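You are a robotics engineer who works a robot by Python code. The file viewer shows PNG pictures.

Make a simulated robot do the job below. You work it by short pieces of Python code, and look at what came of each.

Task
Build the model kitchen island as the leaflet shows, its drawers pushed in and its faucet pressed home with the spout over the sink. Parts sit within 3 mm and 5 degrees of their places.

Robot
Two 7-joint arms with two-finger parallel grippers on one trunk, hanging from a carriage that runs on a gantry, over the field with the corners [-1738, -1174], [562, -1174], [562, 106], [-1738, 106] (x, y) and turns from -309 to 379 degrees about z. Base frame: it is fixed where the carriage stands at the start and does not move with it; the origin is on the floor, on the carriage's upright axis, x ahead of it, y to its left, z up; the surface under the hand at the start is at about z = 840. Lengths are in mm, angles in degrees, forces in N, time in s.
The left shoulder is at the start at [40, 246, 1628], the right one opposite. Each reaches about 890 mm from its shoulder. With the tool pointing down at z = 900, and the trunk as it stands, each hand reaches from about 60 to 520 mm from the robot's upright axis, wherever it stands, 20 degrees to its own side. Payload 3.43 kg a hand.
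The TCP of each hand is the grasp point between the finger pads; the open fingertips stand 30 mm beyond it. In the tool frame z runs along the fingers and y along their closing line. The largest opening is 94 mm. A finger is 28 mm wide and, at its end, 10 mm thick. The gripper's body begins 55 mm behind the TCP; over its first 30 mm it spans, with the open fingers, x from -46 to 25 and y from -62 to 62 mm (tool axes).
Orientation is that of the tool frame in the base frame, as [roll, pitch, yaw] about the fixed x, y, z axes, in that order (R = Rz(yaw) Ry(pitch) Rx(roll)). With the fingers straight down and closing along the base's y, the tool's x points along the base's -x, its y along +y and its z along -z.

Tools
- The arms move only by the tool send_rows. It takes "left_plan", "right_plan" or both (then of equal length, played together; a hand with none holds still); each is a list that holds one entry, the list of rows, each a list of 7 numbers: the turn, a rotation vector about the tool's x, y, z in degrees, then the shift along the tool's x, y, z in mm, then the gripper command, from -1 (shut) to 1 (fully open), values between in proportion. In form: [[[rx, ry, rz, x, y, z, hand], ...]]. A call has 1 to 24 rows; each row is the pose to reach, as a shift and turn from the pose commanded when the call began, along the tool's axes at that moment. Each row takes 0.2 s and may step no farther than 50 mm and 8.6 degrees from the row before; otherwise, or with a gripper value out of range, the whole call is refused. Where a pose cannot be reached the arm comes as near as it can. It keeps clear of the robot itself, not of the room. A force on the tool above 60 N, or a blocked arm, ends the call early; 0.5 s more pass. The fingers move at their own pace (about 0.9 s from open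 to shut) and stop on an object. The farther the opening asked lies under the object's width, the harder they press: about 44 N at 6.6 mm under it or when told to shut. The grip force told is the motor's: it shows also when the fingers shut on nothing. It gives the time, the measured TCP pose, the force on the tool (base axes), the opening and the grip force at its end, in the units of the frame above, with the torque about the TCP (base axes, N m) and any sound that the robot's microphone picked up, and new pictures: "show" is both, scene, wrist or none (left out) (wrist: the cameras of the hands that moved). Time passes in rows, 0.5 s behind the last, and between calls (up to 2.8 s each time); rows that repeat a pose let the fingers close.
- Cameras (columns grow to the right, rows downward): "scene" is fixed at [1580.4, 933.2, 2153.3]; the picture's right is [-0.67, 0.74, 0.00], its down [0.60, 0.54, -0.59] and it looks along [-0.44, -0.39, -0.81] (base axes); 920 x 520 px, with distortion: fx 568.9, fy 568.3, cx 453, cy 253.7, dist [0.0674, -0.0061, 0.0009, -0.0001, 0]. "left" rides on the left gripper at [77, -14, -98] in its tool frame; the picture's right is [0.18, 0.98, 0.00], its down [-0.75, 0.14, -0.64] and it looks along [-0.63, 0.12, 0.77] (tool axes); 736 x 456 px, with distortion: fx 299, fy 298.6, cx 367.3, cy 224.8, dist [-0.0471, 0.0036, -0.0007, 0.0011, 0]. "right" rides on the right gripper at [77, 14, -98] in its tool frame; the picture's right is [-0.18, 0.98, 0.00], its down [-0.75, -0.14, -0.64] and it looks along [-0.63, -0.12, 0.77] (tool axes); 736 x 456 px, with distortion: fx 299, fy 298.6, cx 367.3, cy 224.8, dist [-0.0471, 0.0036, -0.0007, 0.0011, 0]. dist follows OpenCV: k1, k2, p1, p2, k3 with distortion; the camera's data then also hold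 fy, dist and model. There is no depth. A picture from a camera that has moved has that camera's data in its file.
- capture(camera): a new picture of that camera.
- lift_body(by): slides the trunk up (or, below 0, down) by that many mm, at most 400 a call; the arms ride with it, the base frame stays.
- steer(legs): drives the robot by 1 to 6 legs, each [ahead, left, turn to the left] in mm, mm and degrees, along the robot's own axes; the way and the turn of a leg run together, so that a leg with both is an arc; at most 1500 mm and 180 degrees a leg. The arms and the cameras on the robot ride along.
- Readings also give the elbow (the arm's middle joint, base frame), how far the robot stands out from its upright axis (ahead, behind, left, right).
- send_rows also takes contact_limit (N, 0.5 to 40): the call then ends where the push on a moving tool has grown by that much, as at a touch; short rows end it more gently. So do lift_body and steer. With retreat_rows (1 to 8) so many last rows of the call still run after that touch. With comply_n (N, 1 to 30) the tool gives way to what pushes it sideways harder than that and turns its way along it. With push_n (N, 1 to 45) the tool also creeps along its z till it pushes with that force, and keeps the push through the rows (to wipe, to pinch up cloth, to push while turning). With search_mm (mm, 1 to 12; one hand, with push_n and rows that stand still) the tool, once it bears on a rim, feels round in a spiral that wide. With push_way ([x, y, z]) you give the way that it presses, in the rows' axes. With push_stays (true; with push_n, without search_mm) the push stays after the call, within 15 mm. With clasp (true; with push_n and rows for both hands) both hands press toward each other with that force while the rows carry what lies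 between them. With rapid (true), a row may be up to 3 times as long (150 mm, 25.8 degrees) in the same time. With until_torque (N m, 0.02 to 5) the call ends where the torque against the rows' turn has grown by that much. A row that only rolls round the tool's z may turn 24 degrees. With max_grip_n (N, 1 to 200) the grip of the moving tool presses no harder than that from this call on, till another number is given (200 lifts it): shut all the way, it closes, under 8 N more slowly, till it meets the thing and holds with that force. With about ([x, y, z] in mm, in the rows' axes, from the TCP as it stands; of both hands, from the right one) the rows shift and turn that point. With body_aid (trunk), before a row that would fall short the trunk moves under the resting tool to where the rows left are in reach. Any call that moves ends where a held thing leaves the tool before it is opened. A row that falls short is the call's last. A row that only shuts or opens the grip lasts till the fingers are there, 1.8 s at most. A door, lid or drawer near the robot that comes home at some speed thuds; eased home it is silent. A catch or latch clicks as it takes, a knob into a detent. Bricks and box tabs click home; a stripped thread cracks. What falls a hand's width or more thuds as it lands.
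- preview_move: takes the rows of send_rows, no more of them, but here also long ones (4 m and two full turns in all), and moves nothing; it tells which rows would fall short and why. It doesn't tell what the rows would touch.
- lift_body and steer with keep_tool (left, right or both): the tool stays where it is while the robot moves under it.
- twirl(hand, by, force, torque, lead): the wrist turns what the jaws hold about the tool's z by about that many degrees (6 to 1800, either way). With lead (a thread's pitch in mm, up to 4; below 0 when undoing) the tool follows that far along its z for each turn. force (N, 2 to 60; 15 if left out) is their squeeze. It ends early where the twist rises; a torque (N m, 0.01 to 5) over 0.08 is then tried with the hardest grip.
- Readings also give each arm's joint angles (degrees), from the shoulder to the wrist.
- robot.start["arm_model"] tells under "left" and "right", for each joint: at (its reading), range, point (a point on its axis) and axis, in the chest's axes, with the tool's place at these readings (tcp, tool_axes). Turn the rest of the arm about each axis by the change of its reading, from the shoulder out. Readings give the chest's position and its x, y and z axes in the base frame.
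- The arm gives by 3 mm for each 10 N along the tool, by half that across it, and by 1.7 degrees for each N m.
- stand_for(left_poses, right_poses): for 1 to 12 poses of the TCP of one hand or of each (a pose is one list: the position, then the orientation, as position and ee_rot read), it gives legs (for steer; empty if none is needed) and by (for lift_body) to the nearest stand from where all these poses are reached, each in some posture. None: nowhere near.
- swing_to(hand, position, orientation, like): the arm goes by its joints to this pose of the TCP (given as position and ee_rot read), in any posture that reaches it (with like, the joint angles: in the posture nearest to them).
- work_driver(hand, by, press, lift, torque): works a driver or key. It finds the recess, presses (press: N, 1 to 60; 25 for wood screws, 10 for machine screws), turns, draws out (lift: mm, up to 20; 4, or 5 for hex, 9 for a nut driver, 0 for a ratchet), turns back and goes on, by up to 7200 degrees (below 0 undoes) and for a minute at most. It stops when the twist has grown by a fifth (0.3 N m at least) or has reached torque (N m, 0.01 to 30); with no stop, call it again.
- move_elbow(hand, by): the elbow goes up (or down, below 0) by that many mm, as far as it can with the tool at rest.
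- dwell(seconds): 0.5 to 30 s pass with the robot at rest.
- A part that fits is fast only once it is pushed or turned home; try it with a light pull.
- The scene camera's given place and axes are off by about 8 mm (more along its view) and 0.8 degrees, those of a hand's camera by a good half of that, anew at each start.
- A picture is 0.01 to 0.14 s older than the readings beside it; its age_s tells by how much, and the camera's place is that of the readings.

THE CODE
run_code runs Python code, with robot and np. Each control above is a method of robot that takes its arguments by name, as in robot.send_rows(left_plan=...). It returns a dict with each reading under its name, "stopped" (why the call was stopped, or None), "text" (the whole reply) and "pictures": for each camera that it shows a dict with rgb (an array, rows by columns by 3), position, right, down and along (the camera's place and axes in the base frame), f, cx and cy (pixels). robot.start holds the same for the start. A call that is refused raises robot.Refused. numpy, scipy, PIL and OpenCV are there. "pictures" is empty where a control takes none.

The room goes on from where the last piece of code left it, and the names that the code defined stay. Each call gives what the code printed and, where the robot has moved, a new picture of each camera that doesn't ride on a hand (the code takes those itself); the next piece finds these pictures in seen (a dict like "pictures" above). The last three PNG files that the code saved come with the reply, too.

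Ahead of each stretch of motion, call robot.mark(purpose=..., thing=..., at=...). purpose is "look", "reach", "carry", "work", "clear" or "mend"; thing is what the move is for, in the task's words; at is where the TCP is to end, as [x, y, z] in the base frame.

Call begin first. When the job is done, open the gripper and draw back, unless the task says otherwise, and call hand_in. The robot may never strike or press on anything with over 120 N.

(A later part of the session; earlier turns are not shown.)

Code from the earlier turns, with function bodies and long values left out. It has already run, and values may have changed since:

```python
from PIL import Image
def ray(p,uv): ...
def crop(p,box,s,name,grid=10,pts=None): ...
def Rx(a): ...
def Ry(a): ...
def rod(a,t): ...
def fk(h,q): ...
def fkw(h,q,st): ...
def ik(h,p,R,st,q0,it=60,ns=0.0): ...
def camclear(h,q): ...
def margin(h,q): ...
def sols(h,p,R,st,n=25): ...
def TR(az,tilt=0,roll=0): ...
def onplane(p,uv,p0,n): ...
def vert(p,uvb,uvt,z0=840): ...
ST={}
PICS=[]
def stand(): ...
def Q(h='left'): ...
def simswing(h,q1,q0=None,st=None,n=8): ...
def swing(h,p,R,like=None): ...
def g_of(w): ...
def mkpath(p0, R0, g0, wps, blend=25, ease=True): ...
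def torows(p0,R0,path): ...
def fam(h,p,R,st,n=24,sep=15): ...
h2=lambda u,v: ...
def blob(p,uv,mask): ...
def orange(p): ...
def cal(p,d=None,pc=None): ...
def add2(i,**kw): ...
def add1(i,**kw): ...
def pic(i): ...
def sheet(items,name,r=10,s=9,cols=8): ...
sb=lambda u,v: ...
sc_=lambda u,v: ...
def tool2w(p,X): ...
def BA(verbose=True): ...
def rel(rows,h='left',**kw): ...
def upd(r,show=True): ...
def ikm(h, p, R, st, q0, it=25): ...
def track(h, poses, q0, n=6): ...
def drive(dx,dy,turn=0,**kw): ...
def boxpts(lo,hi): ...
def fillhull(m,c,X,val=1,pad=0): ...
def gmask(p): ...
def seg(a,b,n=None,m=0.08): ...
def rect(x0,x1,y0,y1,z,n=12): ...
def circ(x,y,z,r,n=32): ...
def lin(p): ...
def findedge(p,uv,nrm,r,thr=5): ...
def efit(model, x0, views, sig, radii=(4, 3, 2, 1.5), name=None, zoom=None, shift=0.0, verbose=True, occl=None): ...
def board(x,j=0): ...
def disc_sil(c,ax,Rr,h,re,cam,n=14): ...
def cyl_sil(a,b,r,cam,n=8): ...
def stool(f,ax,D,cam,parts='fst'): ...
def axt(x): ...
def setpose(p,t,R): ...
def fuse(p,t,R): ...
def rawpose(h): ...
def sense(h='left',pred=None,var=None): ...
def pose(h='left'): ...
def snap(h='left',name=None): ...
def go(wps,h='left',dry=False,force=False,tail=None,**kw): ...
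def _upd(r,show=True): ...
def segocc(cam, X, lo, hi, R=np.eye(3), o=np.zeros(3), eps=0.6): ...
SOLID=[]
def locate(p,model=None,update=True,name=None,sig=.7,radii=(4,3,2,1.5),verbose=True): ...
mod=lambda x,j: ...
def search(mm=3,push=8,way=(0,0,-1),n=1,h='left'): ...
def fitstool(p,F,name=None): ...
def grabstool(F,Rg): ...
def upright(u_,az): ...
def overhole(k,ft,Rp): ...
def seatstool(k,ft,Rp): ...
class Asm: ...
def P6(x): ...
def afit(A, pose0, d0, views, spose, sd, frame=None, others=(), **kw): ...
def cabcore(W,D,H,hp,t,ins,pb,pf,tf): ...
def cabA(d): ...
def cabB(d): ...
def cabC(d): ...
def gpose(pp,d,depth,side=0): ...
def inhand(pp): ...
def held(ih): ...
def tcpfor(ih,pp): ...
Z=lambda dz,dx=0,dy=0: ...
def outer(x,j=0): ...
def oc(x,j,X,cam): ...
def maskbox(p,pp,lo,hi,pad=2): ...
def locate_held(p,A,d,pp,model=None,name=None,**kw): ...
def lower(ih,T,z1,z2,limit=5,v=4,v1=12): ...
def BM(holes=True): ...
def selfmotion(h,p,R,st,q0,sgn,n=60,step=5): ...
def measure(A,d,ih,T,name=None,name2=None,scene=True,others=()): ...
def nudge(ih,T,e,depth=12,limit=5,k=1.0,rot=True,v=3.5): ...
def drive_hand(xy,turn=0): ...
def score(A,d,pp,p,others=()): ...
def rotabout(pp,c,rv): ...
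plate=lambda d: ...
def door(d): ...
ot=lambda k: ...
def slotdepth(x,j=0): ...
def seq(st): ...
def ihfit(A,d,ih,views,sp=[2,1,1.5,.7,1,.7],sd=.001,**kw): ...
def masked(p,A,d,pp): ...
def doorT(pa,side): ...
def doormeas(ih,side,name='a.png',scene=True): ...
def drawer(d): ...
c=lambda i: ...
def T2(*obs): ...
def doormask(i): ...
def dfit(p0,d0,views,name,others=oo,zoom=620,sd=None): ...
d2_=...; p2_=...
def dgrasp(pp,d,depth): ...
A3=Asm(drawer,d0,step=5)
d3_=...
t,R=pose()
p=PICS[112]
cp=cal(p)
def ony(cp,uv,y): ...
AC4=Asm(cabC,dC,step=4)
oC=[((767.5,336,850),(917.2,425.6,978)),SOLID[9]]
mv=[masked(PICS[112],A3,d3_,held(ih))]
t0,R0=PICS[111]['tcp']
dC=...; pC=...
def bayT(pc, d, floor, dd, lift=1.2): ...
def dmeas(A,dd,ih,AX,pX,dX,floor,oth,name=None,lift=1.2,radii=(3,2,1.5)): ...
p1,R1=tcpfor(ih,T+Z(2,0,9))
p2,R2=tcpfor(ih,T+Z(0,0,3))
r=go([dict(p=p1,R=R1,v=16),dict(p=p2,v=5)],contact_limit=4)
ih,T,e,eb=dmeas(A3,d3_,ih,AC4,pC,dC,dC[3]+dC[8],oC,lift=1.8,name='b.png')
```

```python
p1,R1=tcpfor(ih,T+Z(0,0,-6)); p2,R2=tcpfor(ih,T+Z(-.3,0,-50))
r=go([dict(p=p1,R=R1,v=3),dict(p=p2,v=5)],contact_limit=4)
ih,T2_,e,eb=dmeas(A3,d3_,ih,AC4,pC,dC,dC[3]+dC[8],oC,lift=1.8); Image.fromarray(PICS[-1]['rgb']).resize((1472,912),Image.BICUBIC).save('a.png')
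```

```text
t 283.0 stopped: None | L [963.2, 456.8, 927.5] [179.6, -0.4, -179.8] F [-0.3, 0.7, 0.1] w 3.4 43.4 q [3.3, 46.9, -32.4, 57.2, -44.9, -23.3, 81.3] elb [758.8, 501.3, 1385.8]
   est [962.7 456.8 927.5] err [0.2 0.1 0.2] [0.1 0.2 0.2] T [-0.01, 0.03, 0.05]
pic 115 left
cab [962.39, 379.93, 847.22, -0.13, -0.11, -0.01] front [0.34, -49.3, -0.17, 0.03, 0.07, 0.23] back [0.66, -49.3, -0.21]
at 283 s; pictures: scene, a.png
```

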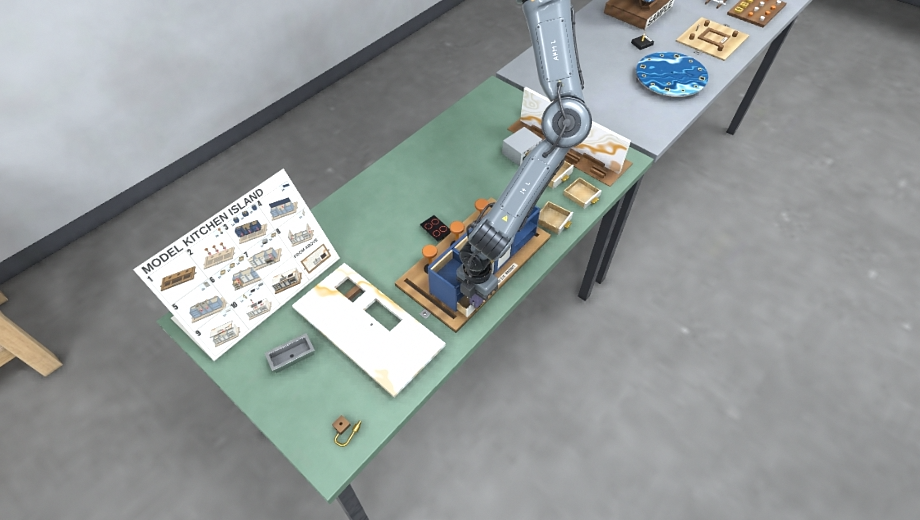

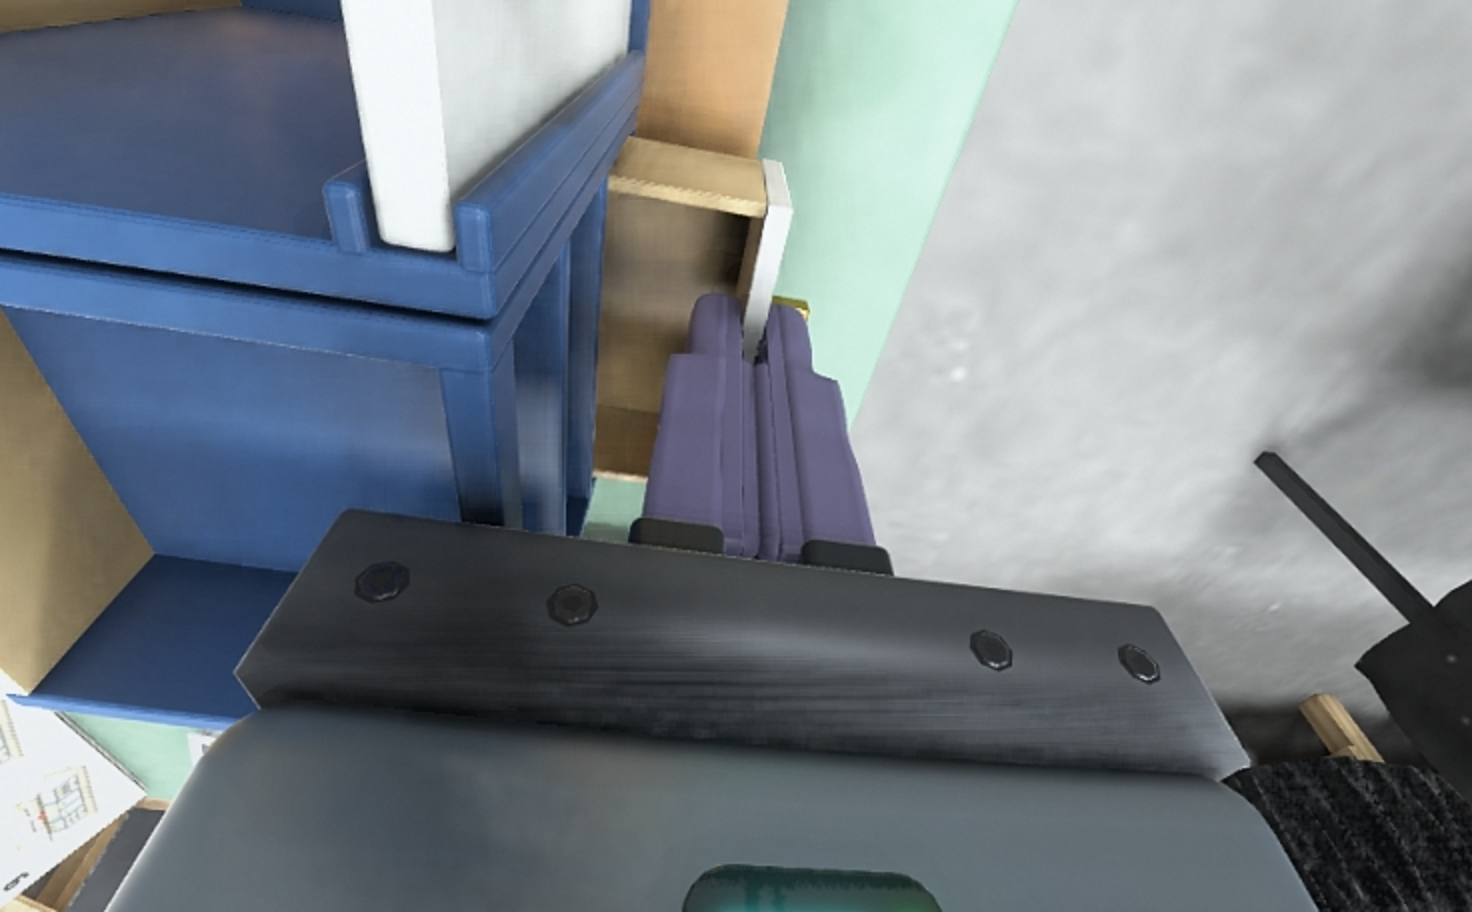

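```python
def pushpose(xc,yh,zh,rho):
    R=TR(180,0,rho); return np.array([xc,yh,zh])-R@np.array([0,-11.5,22.]),R
def letgo_and_front(dd,ih,zfloor,rho,up=15):
    t,R=pose(); h=held(ih); yh=h[1]+dd[6]+dd[10]; zh=zfloor+dd[11]
    pp_,Rp=pushpose(h[0],yh+5,zh,rho)
    W=[dict(p=t,g=g_of(12),n=1.8),dict(p=t+[0,1,up],v=12),dict(p=[pp_[0],pp_[1]+2,t[2]+up-2],R=TR(180,0,rho*.6),g=-1),dict(p=pp_,R=Rp,v=14)]
    return go(W),h[0],zh
robot.mark(purpose='work',thing='drawer',at=[962.6,457,905])
r,xc,zh=letgo_and_front(d3_,ih,T[2]-1.8,30)
p=snap('left','a.png')
```

```text
rows 10 PREVIEW: left hand would fall short: row 9, 10 (row 9: the arm is stretched; short by 6.0 mm and 2.0 degrees; the last pose is in reach with the trunk moved by -100.0 mm; with body_aid the robot looks for a place from which the rows are in reach)
Traceback (most recent call last):
  File "code130", line 10, in <module>
    r,xc,zh=letgo_and_front(d3_,ih,T[2]-1.8,30)
            ~~~~~~~~~~~~~~~^^^^^^^^^^^^^^^^^^^^
  File "code130", line 8, in letgo_and_front
    return go(W),h[0],zh
           ~~^^^
  File "code39", line 38, in go
    raise RuntimeError('preview failed')
RuntimeError: preview failed
at 283 s; pictures: scene
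```

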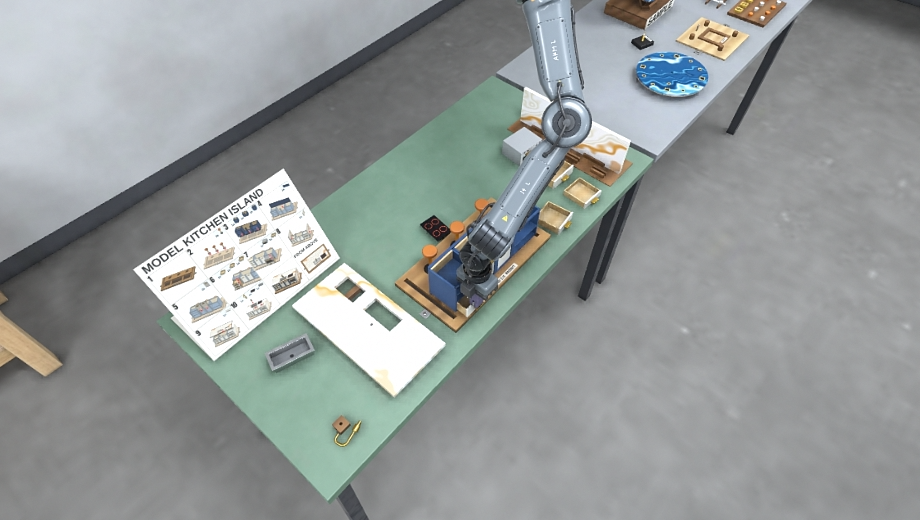

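```python
t,R=pose(); h=held(ih); xc=h[0]-.3; zh=T[2]-1.8+d3_[11]; yh=h[1]+d3_[6]+d3_[10]
pp_,Rp=pushpose(xc,yh+6,zh,28); print(pp_)
W=[dict(p=t,g=g_of(12),n=1.8),dict(p=t+[0,1,15],v=12),dict(p=pp_+[0,0,34],R=Rp,g=-1)]
r=go(W)
r=upd(robot.lift_body(by=-34)); print(pose()[0],stand())
p=snap('left','a.png')
```

```text
[962.4 497.7 905.6]
t 285.6 stopped: None | L [962.9, 497.8, 938.9] [-152.2, 0.2, 179.8] F [-0.6, -1.1, 0.2] w 0.0 34.1 q [23.1, 43.6, -66.7, 16.3, -46.4, 40.0, 74.0] elb [818.9, 457.2, 1390.0]
   est [963.  497.6 939.3] err [ 0.6 -0.1 -0.4] [ 0.1 -0.2 -0.2] T [0.03, -0.04, 0.01]
t 286.7 stopped: None | L [962.9, 497.1, 905.3] [-152.2, 0.2, 179.8] F [-0.5, 0.5, -0.3] w 0.0 34.1 q [23.3, 43.5, -67.1, 16.0, -46.3, 40.3, 74.1] elb [821.1, 454.0, 1357.8]
[962.5 497.7 905.5] (523.2, 72.1, np.float64(-19.032890657757207), 1595.3)
pic 116 left
at 287 s; pictures: scene, a.png
```

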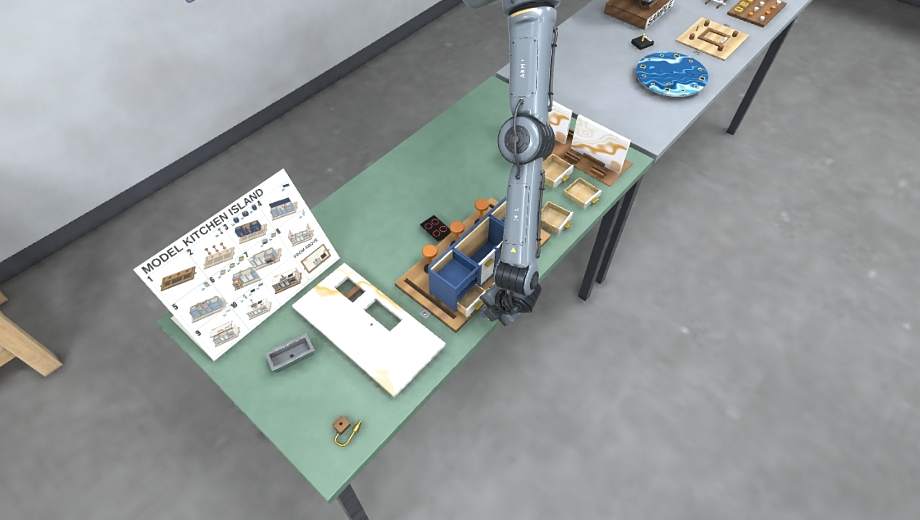

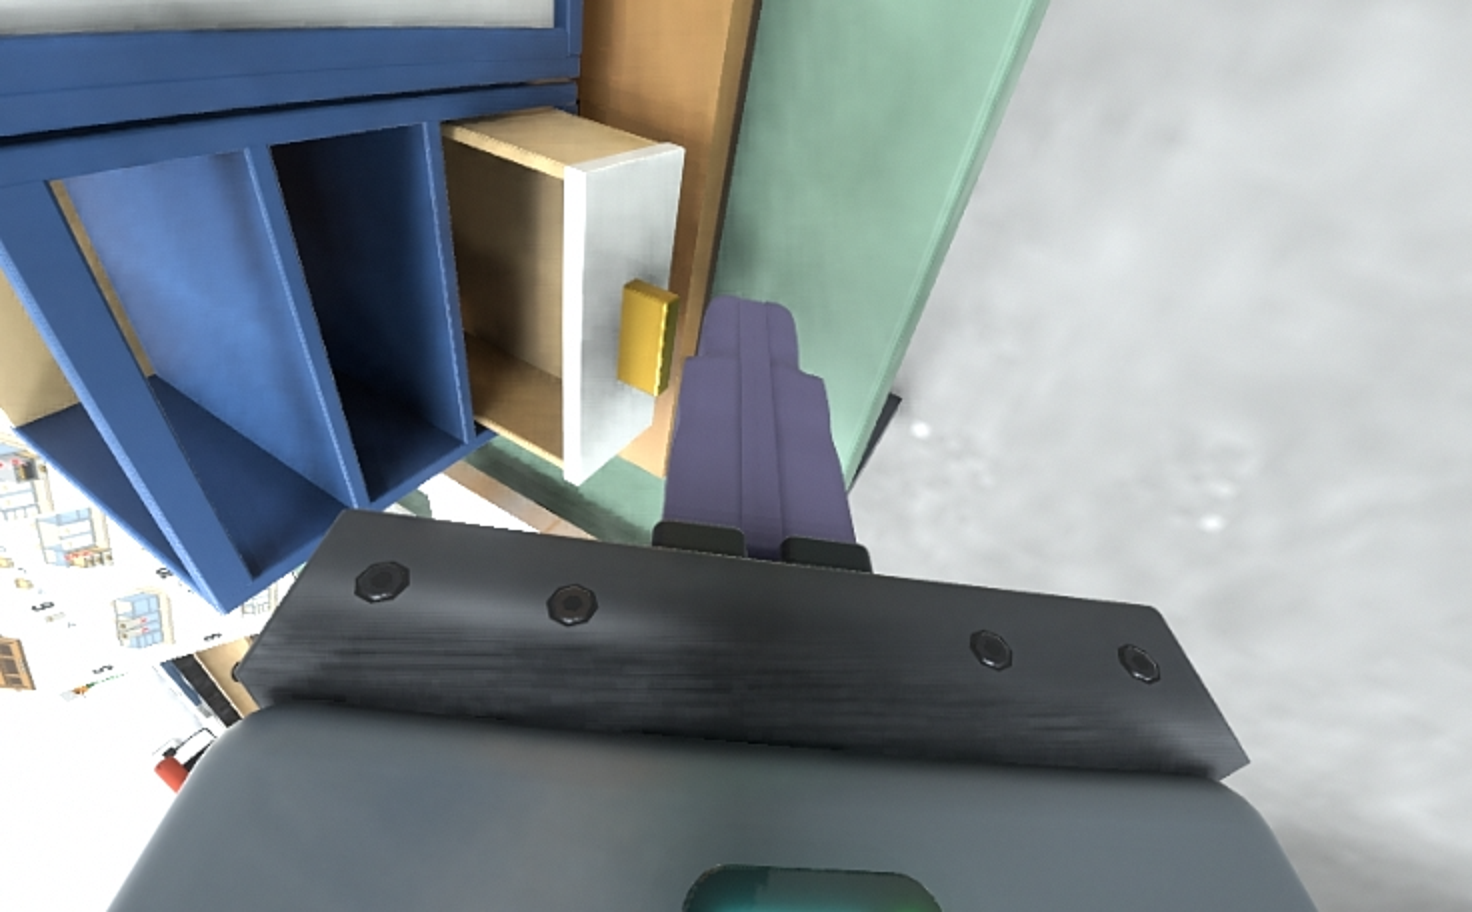

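```python
t,R=pose()
r=go([dict(p=t+[0,-33,0],v=5),dict(p=t+[0,-43.5,0],v=2.5)],contact_limit=3)
p=snap('left','a.png')
def dcheck(p,A,dd,AX,pX,dX,floor,oth,name=None,y0=0):
    T=bayT(pX,dX,floor,dd,0); T[1]-=dd[1]+dd[6]-y0
    pc,_=afit(AX,pX,dX,[masked(p,A,dd,T)],[1.5,1.5,1.5,.08,.08,.3],.001,others=oth,radii=(4,3,2,1.5),verbose=False)
    T=bayT(pc,dX,floor,dd,0); T[1]-=dd[1]+dd[6]
    Af=Asm(A.fn,dd,step=3,skip=lambda Y,ax,d:Y[:,1]<d[6]-.5)
    pp,_=afit(Af,T+Z(0,0,y0),dd,[p],[.7,3,.3,.1,.1,.5],.001,radii=(4,3,2,1.5),verbose=False,name=name,zoom=700); print('cab',pc.round(1).tolist(),'drawer - flush',(pp-T).round(2).tolist())
dcheck(p,A3,d3_,AC4,pC,dC,dC[3]+dC[8],oC,name='b.png')
```

```text
t 289.5 stopped: None | L [962.8, 455.1, 905.3] [-152.3, 0.2, 179.8] F [-1.1, 1.3, 0.1] w 0.0 33.1 q [13.1, 47.5, -44.2, 35.0, -50.7, 20.8, 72.1] elb [789.0, 490.8, 1360.1]
   est [963.  454.4 905.7] err [0.4 0.2 0.2] [0.1 0.  0. ] T [0.03, 0.04, -0.02]
pic 117 left
cab [961.7, 380.6, 846.7, -0.5, -0.0, -0.5] drawer - flush [-0.16, -1.35, -1.82, 0.01, 0.03, -0.41]
at 290 s; pictures: scene, a.png, b.png
```

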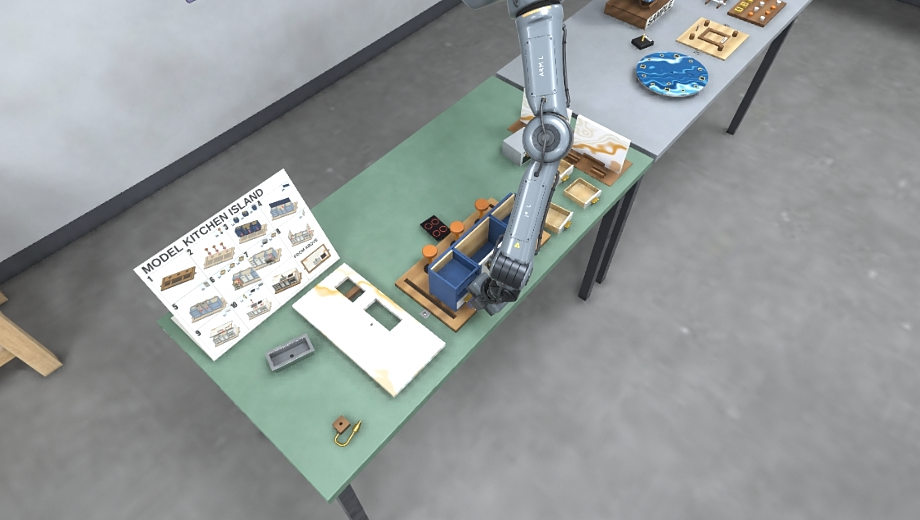

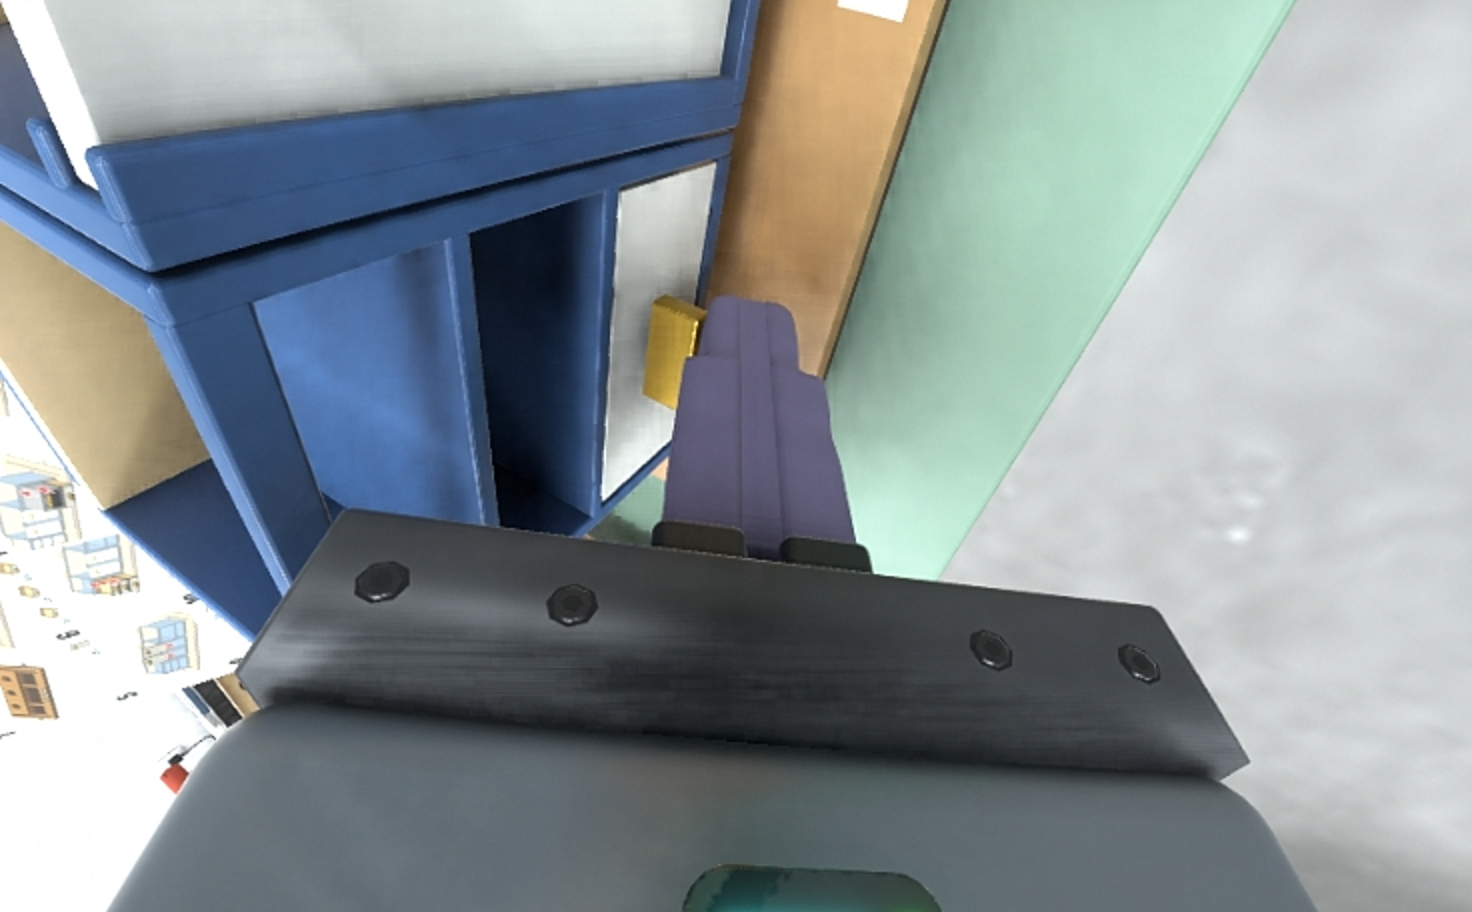

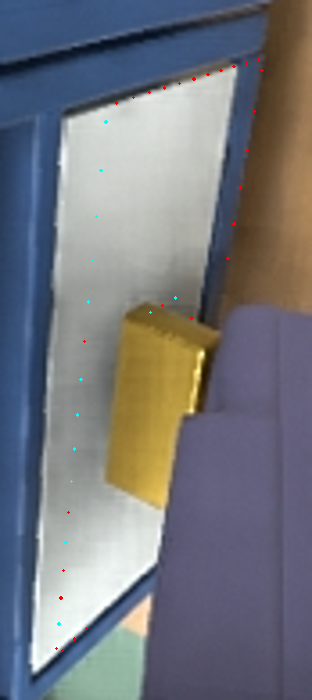

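```python
robot.mark(purpose='clear',thing='drawer',at=[960,495,945])
t,R=pose()
r=go([dict(p=t+[0,14,2],v=12),dict(p=[960,497,945],R=TR(184),g=g_of(22))])
p=snap('left','c.png')
g,az=dgrasp(p2_,d2_,9); print(g,az)
robot.mark(purpose='reach',thing='drawer',at=[float(x) for x in g])
drive_hand((g[0]+3,g[1]+6))
r=go([dict(p=g+[0,0,24],R=TR(az),v=14)])
p=snap('left','a.png')
d0=np.array([77.5,79,25,2.6,2.6,78.8,4.9,27,0,25.5,11.7,14.5,3.]); A2=Asm(drawer,d0,step=5)
pq,d2_=afit(A2,p2_*[1,1,0,0,0,1]+Z(840),d0,[p,PICS[99],PICS[89],PICS[88]],[1,1,.3,.05,.05,1],[.2,.2,1,.1,.1,.2,.1,1,.01,.5,.3,2,.05],others=SOLID[6:],radii=(3,2,1.5,1.2),shift=.6)
pp,dd=afit(A2,pq,d2_,[p],[2,2,1,.1,.1,1],.001,name='b.png',radii=(3,2,1.5),zoom=900)
```

```text
t 292.3 stopped: None | L [959.8, 497.1, 946.3] [-179.8, 0.1, -176.0] F [0.1, -0.6, -0.3] w 22.1 0.1 q [-0.9, 59.0, -34.8, 68.9, -46.6, -17.3, 94.6] elb [753.0, 549.2, 1405.7]
   est [960.2 496.6 945.9] err [ 0.2 -0.4  0.9] [-0.1 -0.1 -0. ] T [0.03, 0.0, -0.03]
pic 118 left
[558.6 461.4 885.2] 186.02116996190472
   new stand [124.9  43. ]
t 295.1 stopped: None | L [562.4, 467.7, 945.9] [-179.9, 0.1, -176.2] F [-0.3, 0.1, -0.3] w 22.1 0.0 q [-0.9, 58.9, -34.8, 68.9, -46.7, -17.3, 94.6] elb [357.8, 522.6, 1406.6]
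   stand [ 123.9   45.4  -19.2 1593. ]
t 296.5 stopped: None | L [557.0, 462.7, 907.3] [-179.9, 0.0, -173.9] F [1.0, 0.1, 0.2] w 22.1 0.0 q [1.7, 53.2, -36.4, 60.2, -43.8, -17.0, 91.1] elb [358.2, 500.1, 1376.5]
   est [558.2 462.2 908.6] err [-0.4  0.8 -0.6] [-0.2  0.   0. ] T [0.02, 0.0, -0.03]
pic 119 left
fit [558.5, 458.72, 839.43, 0.05, -0.3, 6.2, 77.19, 79.5, 24.47, 2.96, 2.63, 78.73, 4.94, 26.45, -0.0, 22.66, 11.64, 15.51, 2.99]
sd  [0.26, 0.16, 0.28, 0.07, 0.13, 0.06, 0.19, 0.13, 0.14, 0.06, 0.1, 0.19, 0.06, 0.27, 0.01, 0.32, 0.15, 0.27, 0.05]
views [(175, 0.27, [-0.2, 0.0, 0.1]), (209, 0.23, [-0.1, -0.2, -0.3]), (56, 0.2, [0.1, 1.1, 0.1]), (186, 0.36, [0.2, 0.1, -0.1])]
fit [557.13, 458.69, 840.0, 0.05, -0.62, 6.4, 77.19, 79.5, 24.47, 2.96, 2.63, 78.73, 4.94, 26.45, -0.0, 22.66, 11.64, 15.51, 2.99]
sd  [0.08, 0.04, 0.14, 0.08, 0.13, 0.06, 0.0, 0.0, 0.0, 0.0, 0.0, 0.0, 0.0, 0.0, 0.0, 0.0, 0.0, 0.0, 0.0]
views [(203, 0.33, [-0.0, -0.0, 0.0])]
at 296 s; pictures: scene, c.png, a.png, b.png
```

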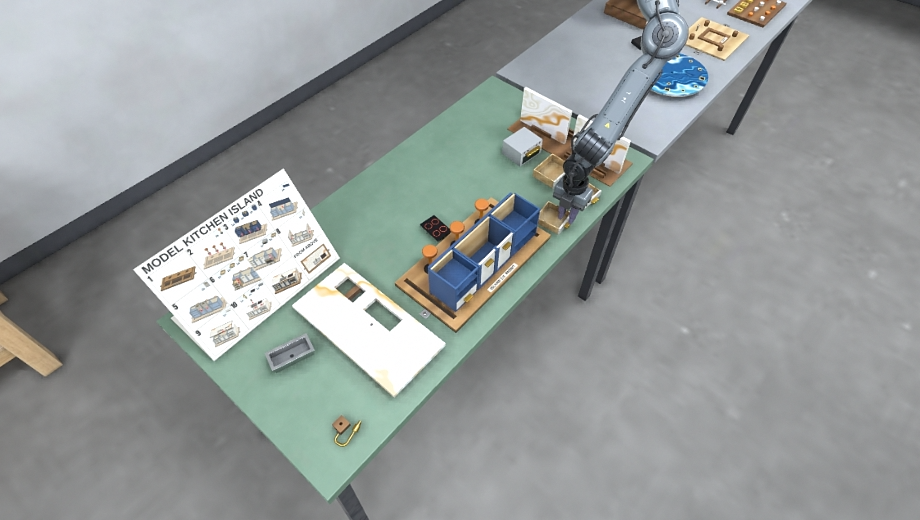

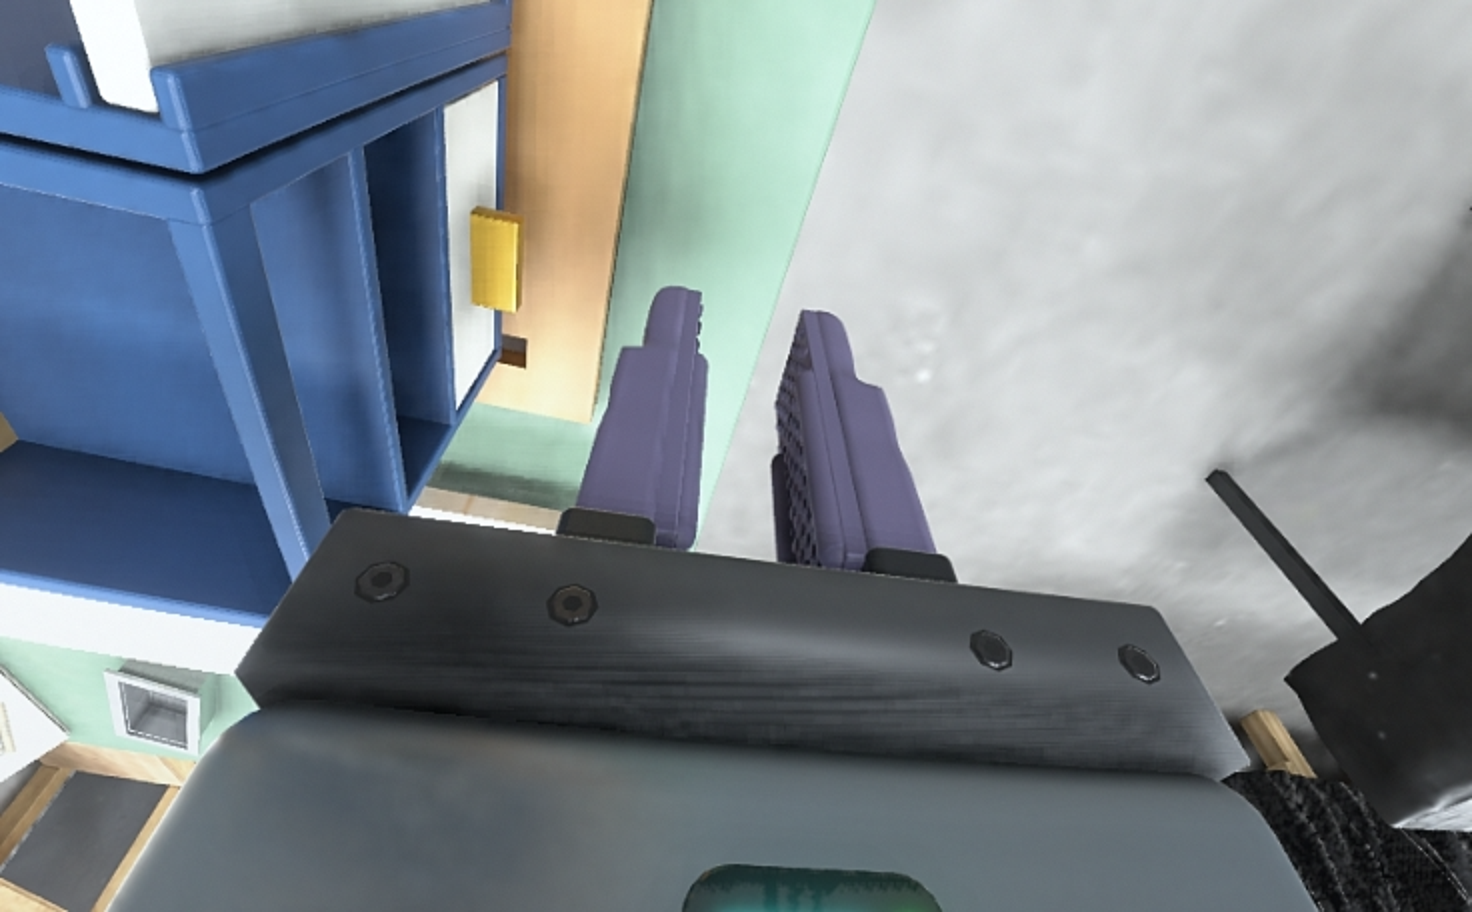

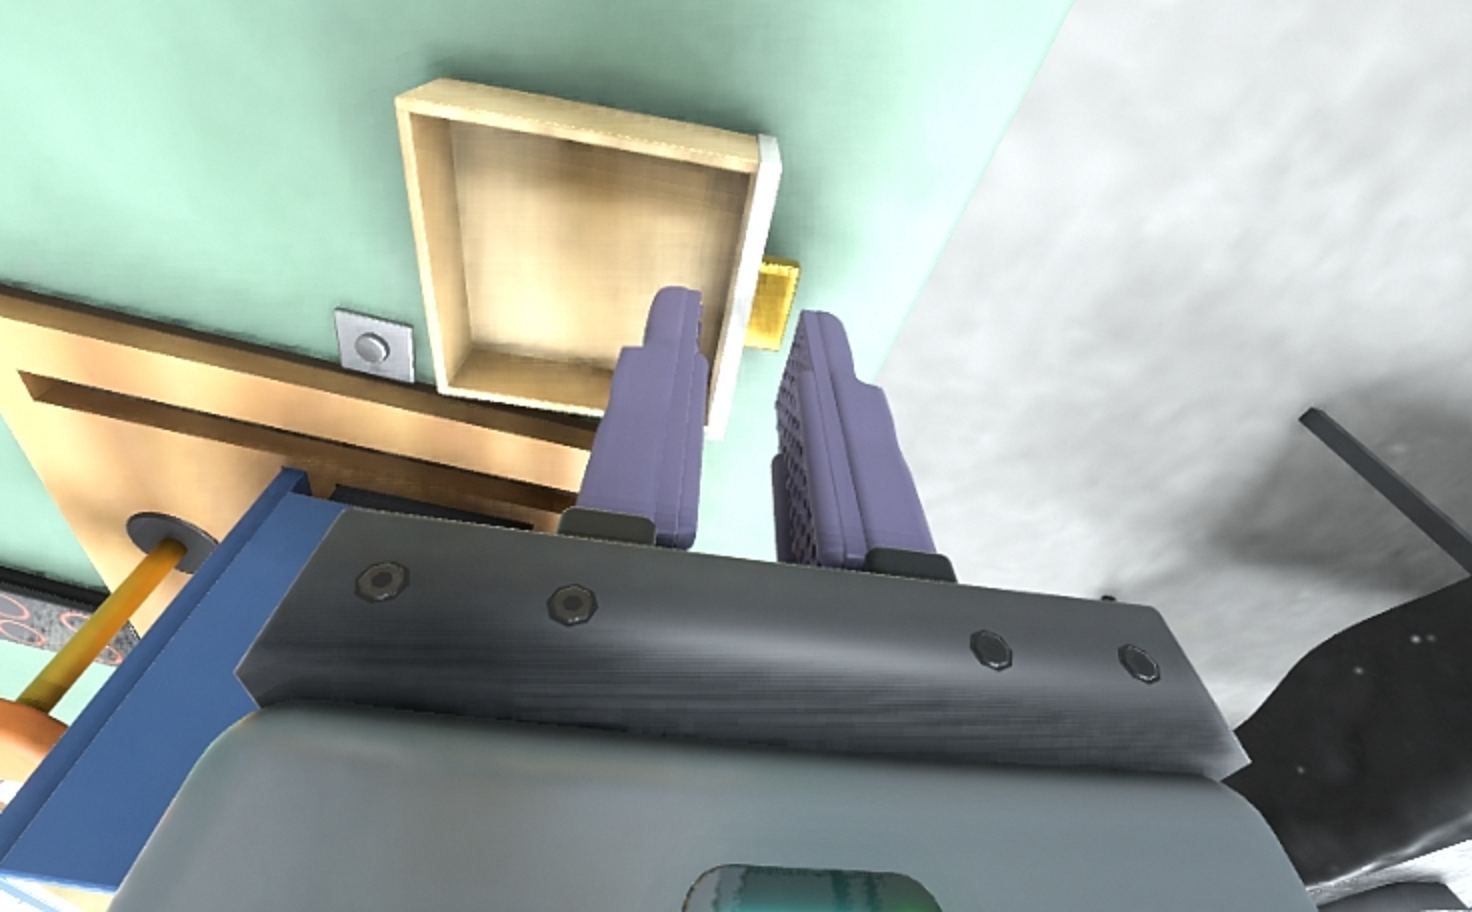

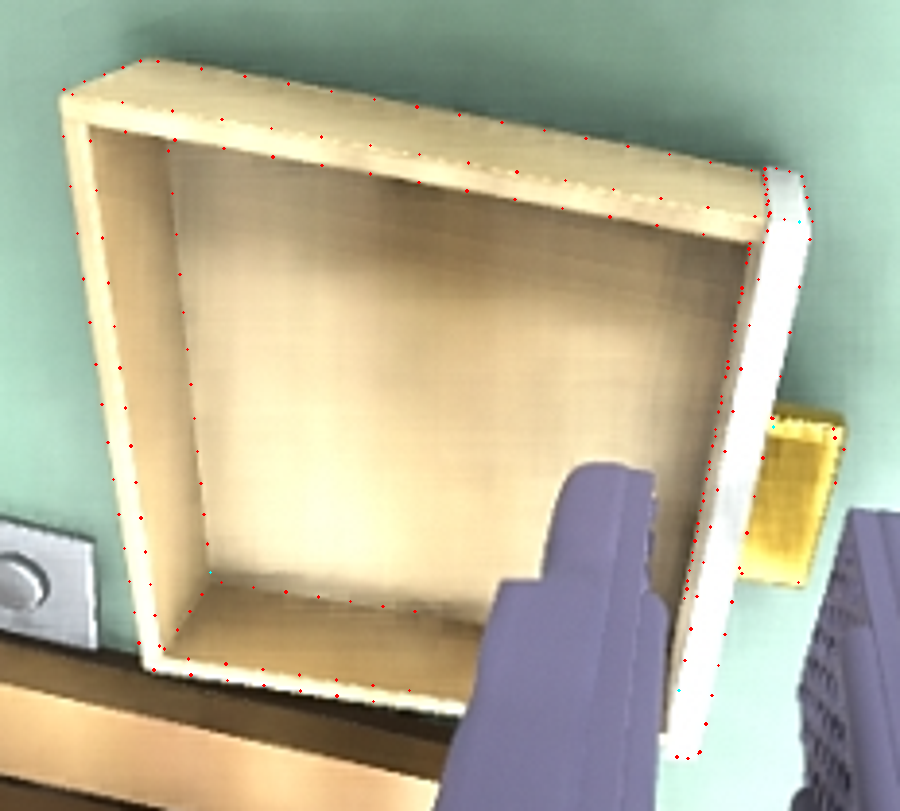

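```python
d2_=d3_.copy(); d2_[[2,7,11]]=[24.9,26.8,15.0]; A2=Asm(drawer,d2_,step=5)
pp,dd=afit(A2,pp*[1,1,1,0,0,1],d2_,[PICS[119]],[2,2,1,.05,.05,1],.001,radii=(3,2,1.5))
g,az=dgrasp(pp,d2_,7.5); print(g,az)
r=go([dict(p=g,R=TR(az),v=9)],contact_limit=6)
assert not r['stopped']
rel([[0,0,0,0,0,0,-1]]); assert 2.5<ST['left_gripper_width']<5.5
p=snap('left')
pp,dd=afit(A2,pp,d2_,[p],[2,2,1,.5,.5,1],.001,name='a.png',radii=(4,3,2,1.5),zoom=900); ih=inhand(pp); print(ih[0])
robot.mark(purpose='carry',thing='drawer',at=[962.6,457,964])
t,R=pose()
r=go([dict(p=t+[0,3,25],v=18),dict(p=[t[0],545,968],R=TR(180))])
assert not r['stopped']
drive_hand((962.6,545))
ih,T,e,eb=dmeas(A2,d2_,ih,AC4,pC,dC,dC[11],oC,lift=1.8,name='b.png',radii=(5,3,2,1.5))
```

```text
fit [557.08, 458.57, 839.85, -0.02, -0.03, 6.32, 77.56, 79.05, 24.9, 2.71, 2.72, 78.78, 4.91, 26.8, 0.0, 25.75, 11.74, 15.0, 3.0]
sd  [0.06, 0.04, 0.11, 0.05, 0.05, 0.06, 0.0, 0.0, 0.0, 0.0, 0.0, 0.0, 0.0, 0.0, 0.0, 0.0, 0.0, 0.0, 0.0]
views [(181, 0.22, [-0.0, -0.0, -0.0])]
[556.8 461.  887.9] 186.31998762707087
t 297.9 stopped: None | L [556.8, 460.1, 888.4] [-179.9, 0.0, -173.9] F [0.1, 0.0, 0.5] w 22.1 0.1 q [3.7, 49.9, -37.8, 54.3, -42.0, -16.1, 87.8] elb [363.2, 484.5, 1365.8]
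   est [557.  460.8 888.2] err [ 0.1 -0.2  0.4] [-0.1  0.  -0.2] T [0.01, -0.01, 0.0]
t 299.2 stopped: None | L [556.9, 460.0, 888.4] [-179.7, 0.1, -173.5] F [0.5, -0.6, 0.9] w 3.5 43.9 q [3.7, 49.8, -37.6, 54.3, -42.1, -16.1, 88.1] elb [359.4, 482.1, 1361.7]
    left_mean force : [-0.14, 0.03, 0.14]
   T [0.01, 0.02, -0.03]
pic 120 left
fit [557.99, 457.69, 839.69, -0.34, -0.2, 6.51, 77.56, 79.05, 24.9, 2.71, 2.72, 78.78, 4.91, 26.8, 0.0, 25.75, 11.74, 15.0, 3.0]
sd  [0.08, 0.05, 0.19, 0.16, 0.09, 0.06, 0.0, 0.0, 0.0, 0.0, 0.0, 0.0, 0.0, 0.0, 0.0, 0.0, 0.0, 0.0, 0.0]
views [(153, 0.2, [0.0, -0.0, -0.0])]
[-0.9 -2.4 48.7]
t 300.8 stopped: None | L [556.6, 545.7, 969.4] [179.5, 0.0, 179.7] F [0.0, 0.0, -0.6] w 3.5 44.5 q [-5.0, 65.2, -33.0, 65.3, -45.9, -8.6, 87.4] elb [352.3, 542.8, 1437.5]
   est [556.8 545.2 969. ] err [0.1 0.2 1. ] [ 0.4  0.  -0.2] T [0.02, 0.01, 0.04]
   new stand [529.2  45.2]
t 303.6 stopped: None | L [974.6, 542.4, 970.4] [179.6, 0.0, 179.3] F [0.1, 0.1, -0.7] w 3.5 44.0 q [-5.0, 65.2, -33.0, 65.3, -45.8, -8.7, 87.5] elb [772.1, 541.3, 1433.7]
   stand [ 536.7   44.6  -19.8 1595.1]
pic 121 left
cab [963.4, 380.66, 847.56, -0.1, -0.09, -0.02] front [12.14, 34.9, 4.09, 0.16, -0.16, -0.75] back [11.1, 34.91, 3.87]
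at 304 s; pictures: scene, a.png, b.png
```

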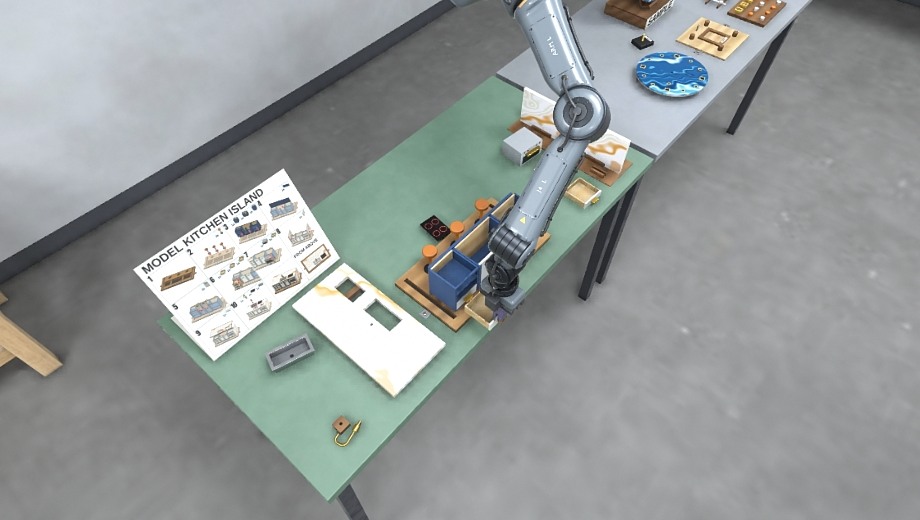

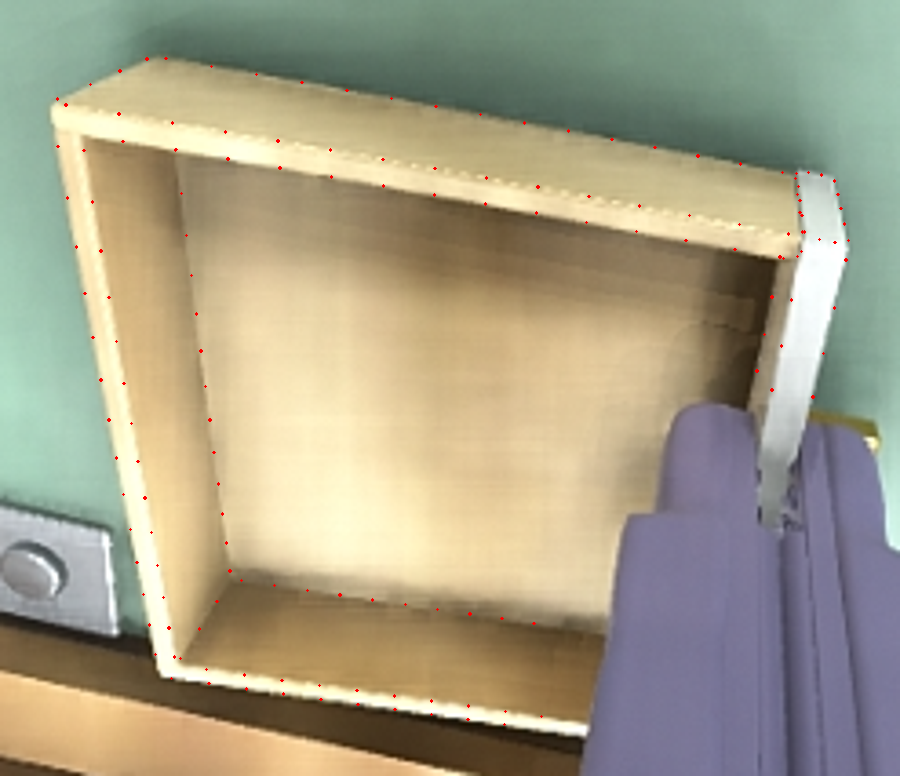

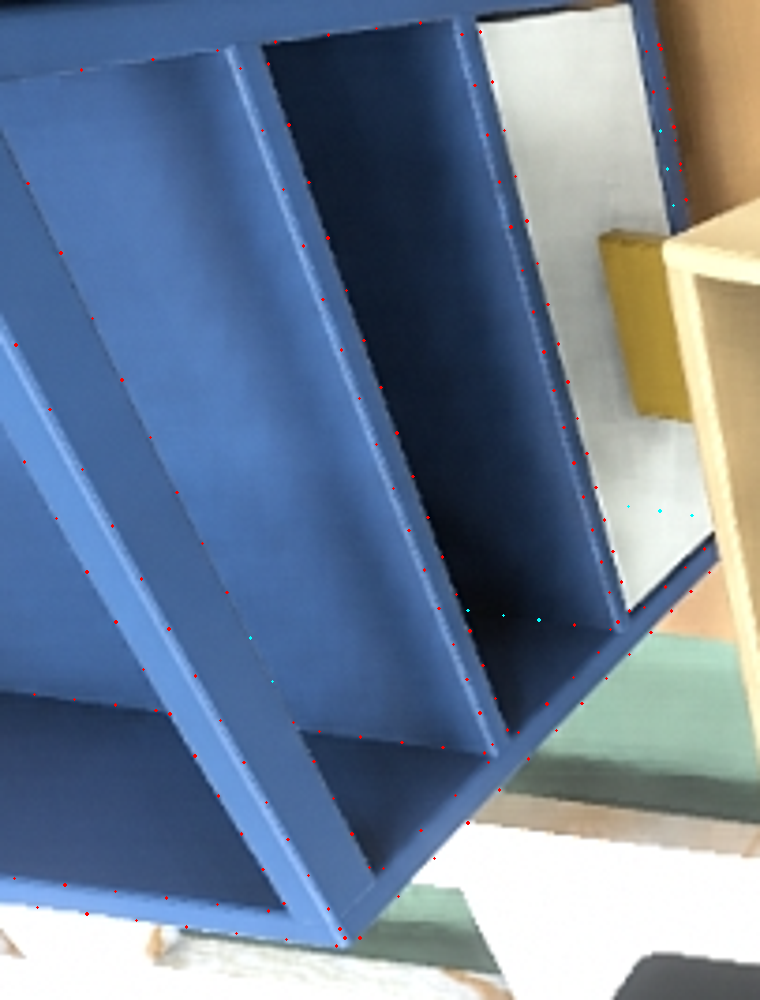

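```python
def insert(A,dd,ih,T,AX,pX,dX,floor,oth,lift=1.8,depth=54,tol=.75):
    p1,R1=tcpfor(ih,T+Z(0,0,12)); p2,R2=tcpfor(ih,T+Z(0,0,3))
    r=go([dict(p=p1,R=R1,v=16),dict(p=p2,v=6)]); 
    ih,T,e,eb=dmeas(A,dd,ih,AX,pX,dX,floor,oth,lift=lift); crop(PICS[-1],(0,0,440,300),3,'b.png')
    if max(abs(eb[0]),abs(eb[2]))>2: return ih,T,False
    p0,R1=tcpfor(ih,T+Z(0,0,1.5)); p1,R1=tcpfor(ih,T+Z(0,0,-6)); p2,R2=tcpfor(ih,T+Z(-.5,0,-depth))
    r=go([dict(p=p0,R=R1,n=1),dict(p=p1,v=3),dict(p=p2,v=5)],contact_limit=4)
    ih,T2_,e,eb=dmeas(A,dd,ih,AX,pX,dX,floor,oth,lift=lift); Image.fromarray(PICS[-1]['rgb']).resize((1472,912),Image.BICUBIC).save('a.png')
    return ih,T2_,not r['stopped']
ih,T,ok=insert(A2,d2_,ih,T,AC4,pC,dC,dC[11],oC,depth=52); print(ok)
```

```text
t 305.3 stopped: None | L [963.0, 510.6, 965.0] [179.5, 0.1, 179.6] F [0.6, 0.3, -1.0] w 3.5 44.2 q [-7.8, 65.1, -32.3, 71.9, -44.7, -12.6, 92.0] elb [763.0, 544.3, 1437.0]
   est [962.9 509.6 965.4] err [ 0.5 -0.3  0. ] [ 0.3 -0.2 -0.4] T [0.0, 0.02, 0.01]
pic 122 left
cab [963.95, 379.9, 846.25, -0.02, -0.14, -0.03] front [0.07, 3.82, 1.2, 0.32, -0.18, -0.35] back [-0.41, 3.83, 0.76]
t 306.9 stopped: stopped in row 5 (left hand): the force on the tool changed by as much as was asked; the commanded pose now lies on the row's line, as far along as the tool got | L [961.1, 504.0, 963.7] [180.0, -0.4, -179.7] F [-0.9, -0.5, -0.5] w 3.5 43.8 q [-7.3, 64.4, -32.2, 71.8, -45.4, -13.0, 92.5] elb [763.3, 543.0, 1430.9]
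   est [961.9 503.6 963.2] err [-1.1 49.6 -0.5] [-0.2  0.2  0.3] T [0.02, -0.02, 0.0]
pic 123 left
cab [963.59, 380.34, 846.41, -0.04, -0.07, 0.09] front [-0.76, -3.09, -0.81, -0.34, 0.28, 0.12] back [-0.59, -3.08, -0.34]
False
at 307 s; pictures: scene, b.png, a.png
```

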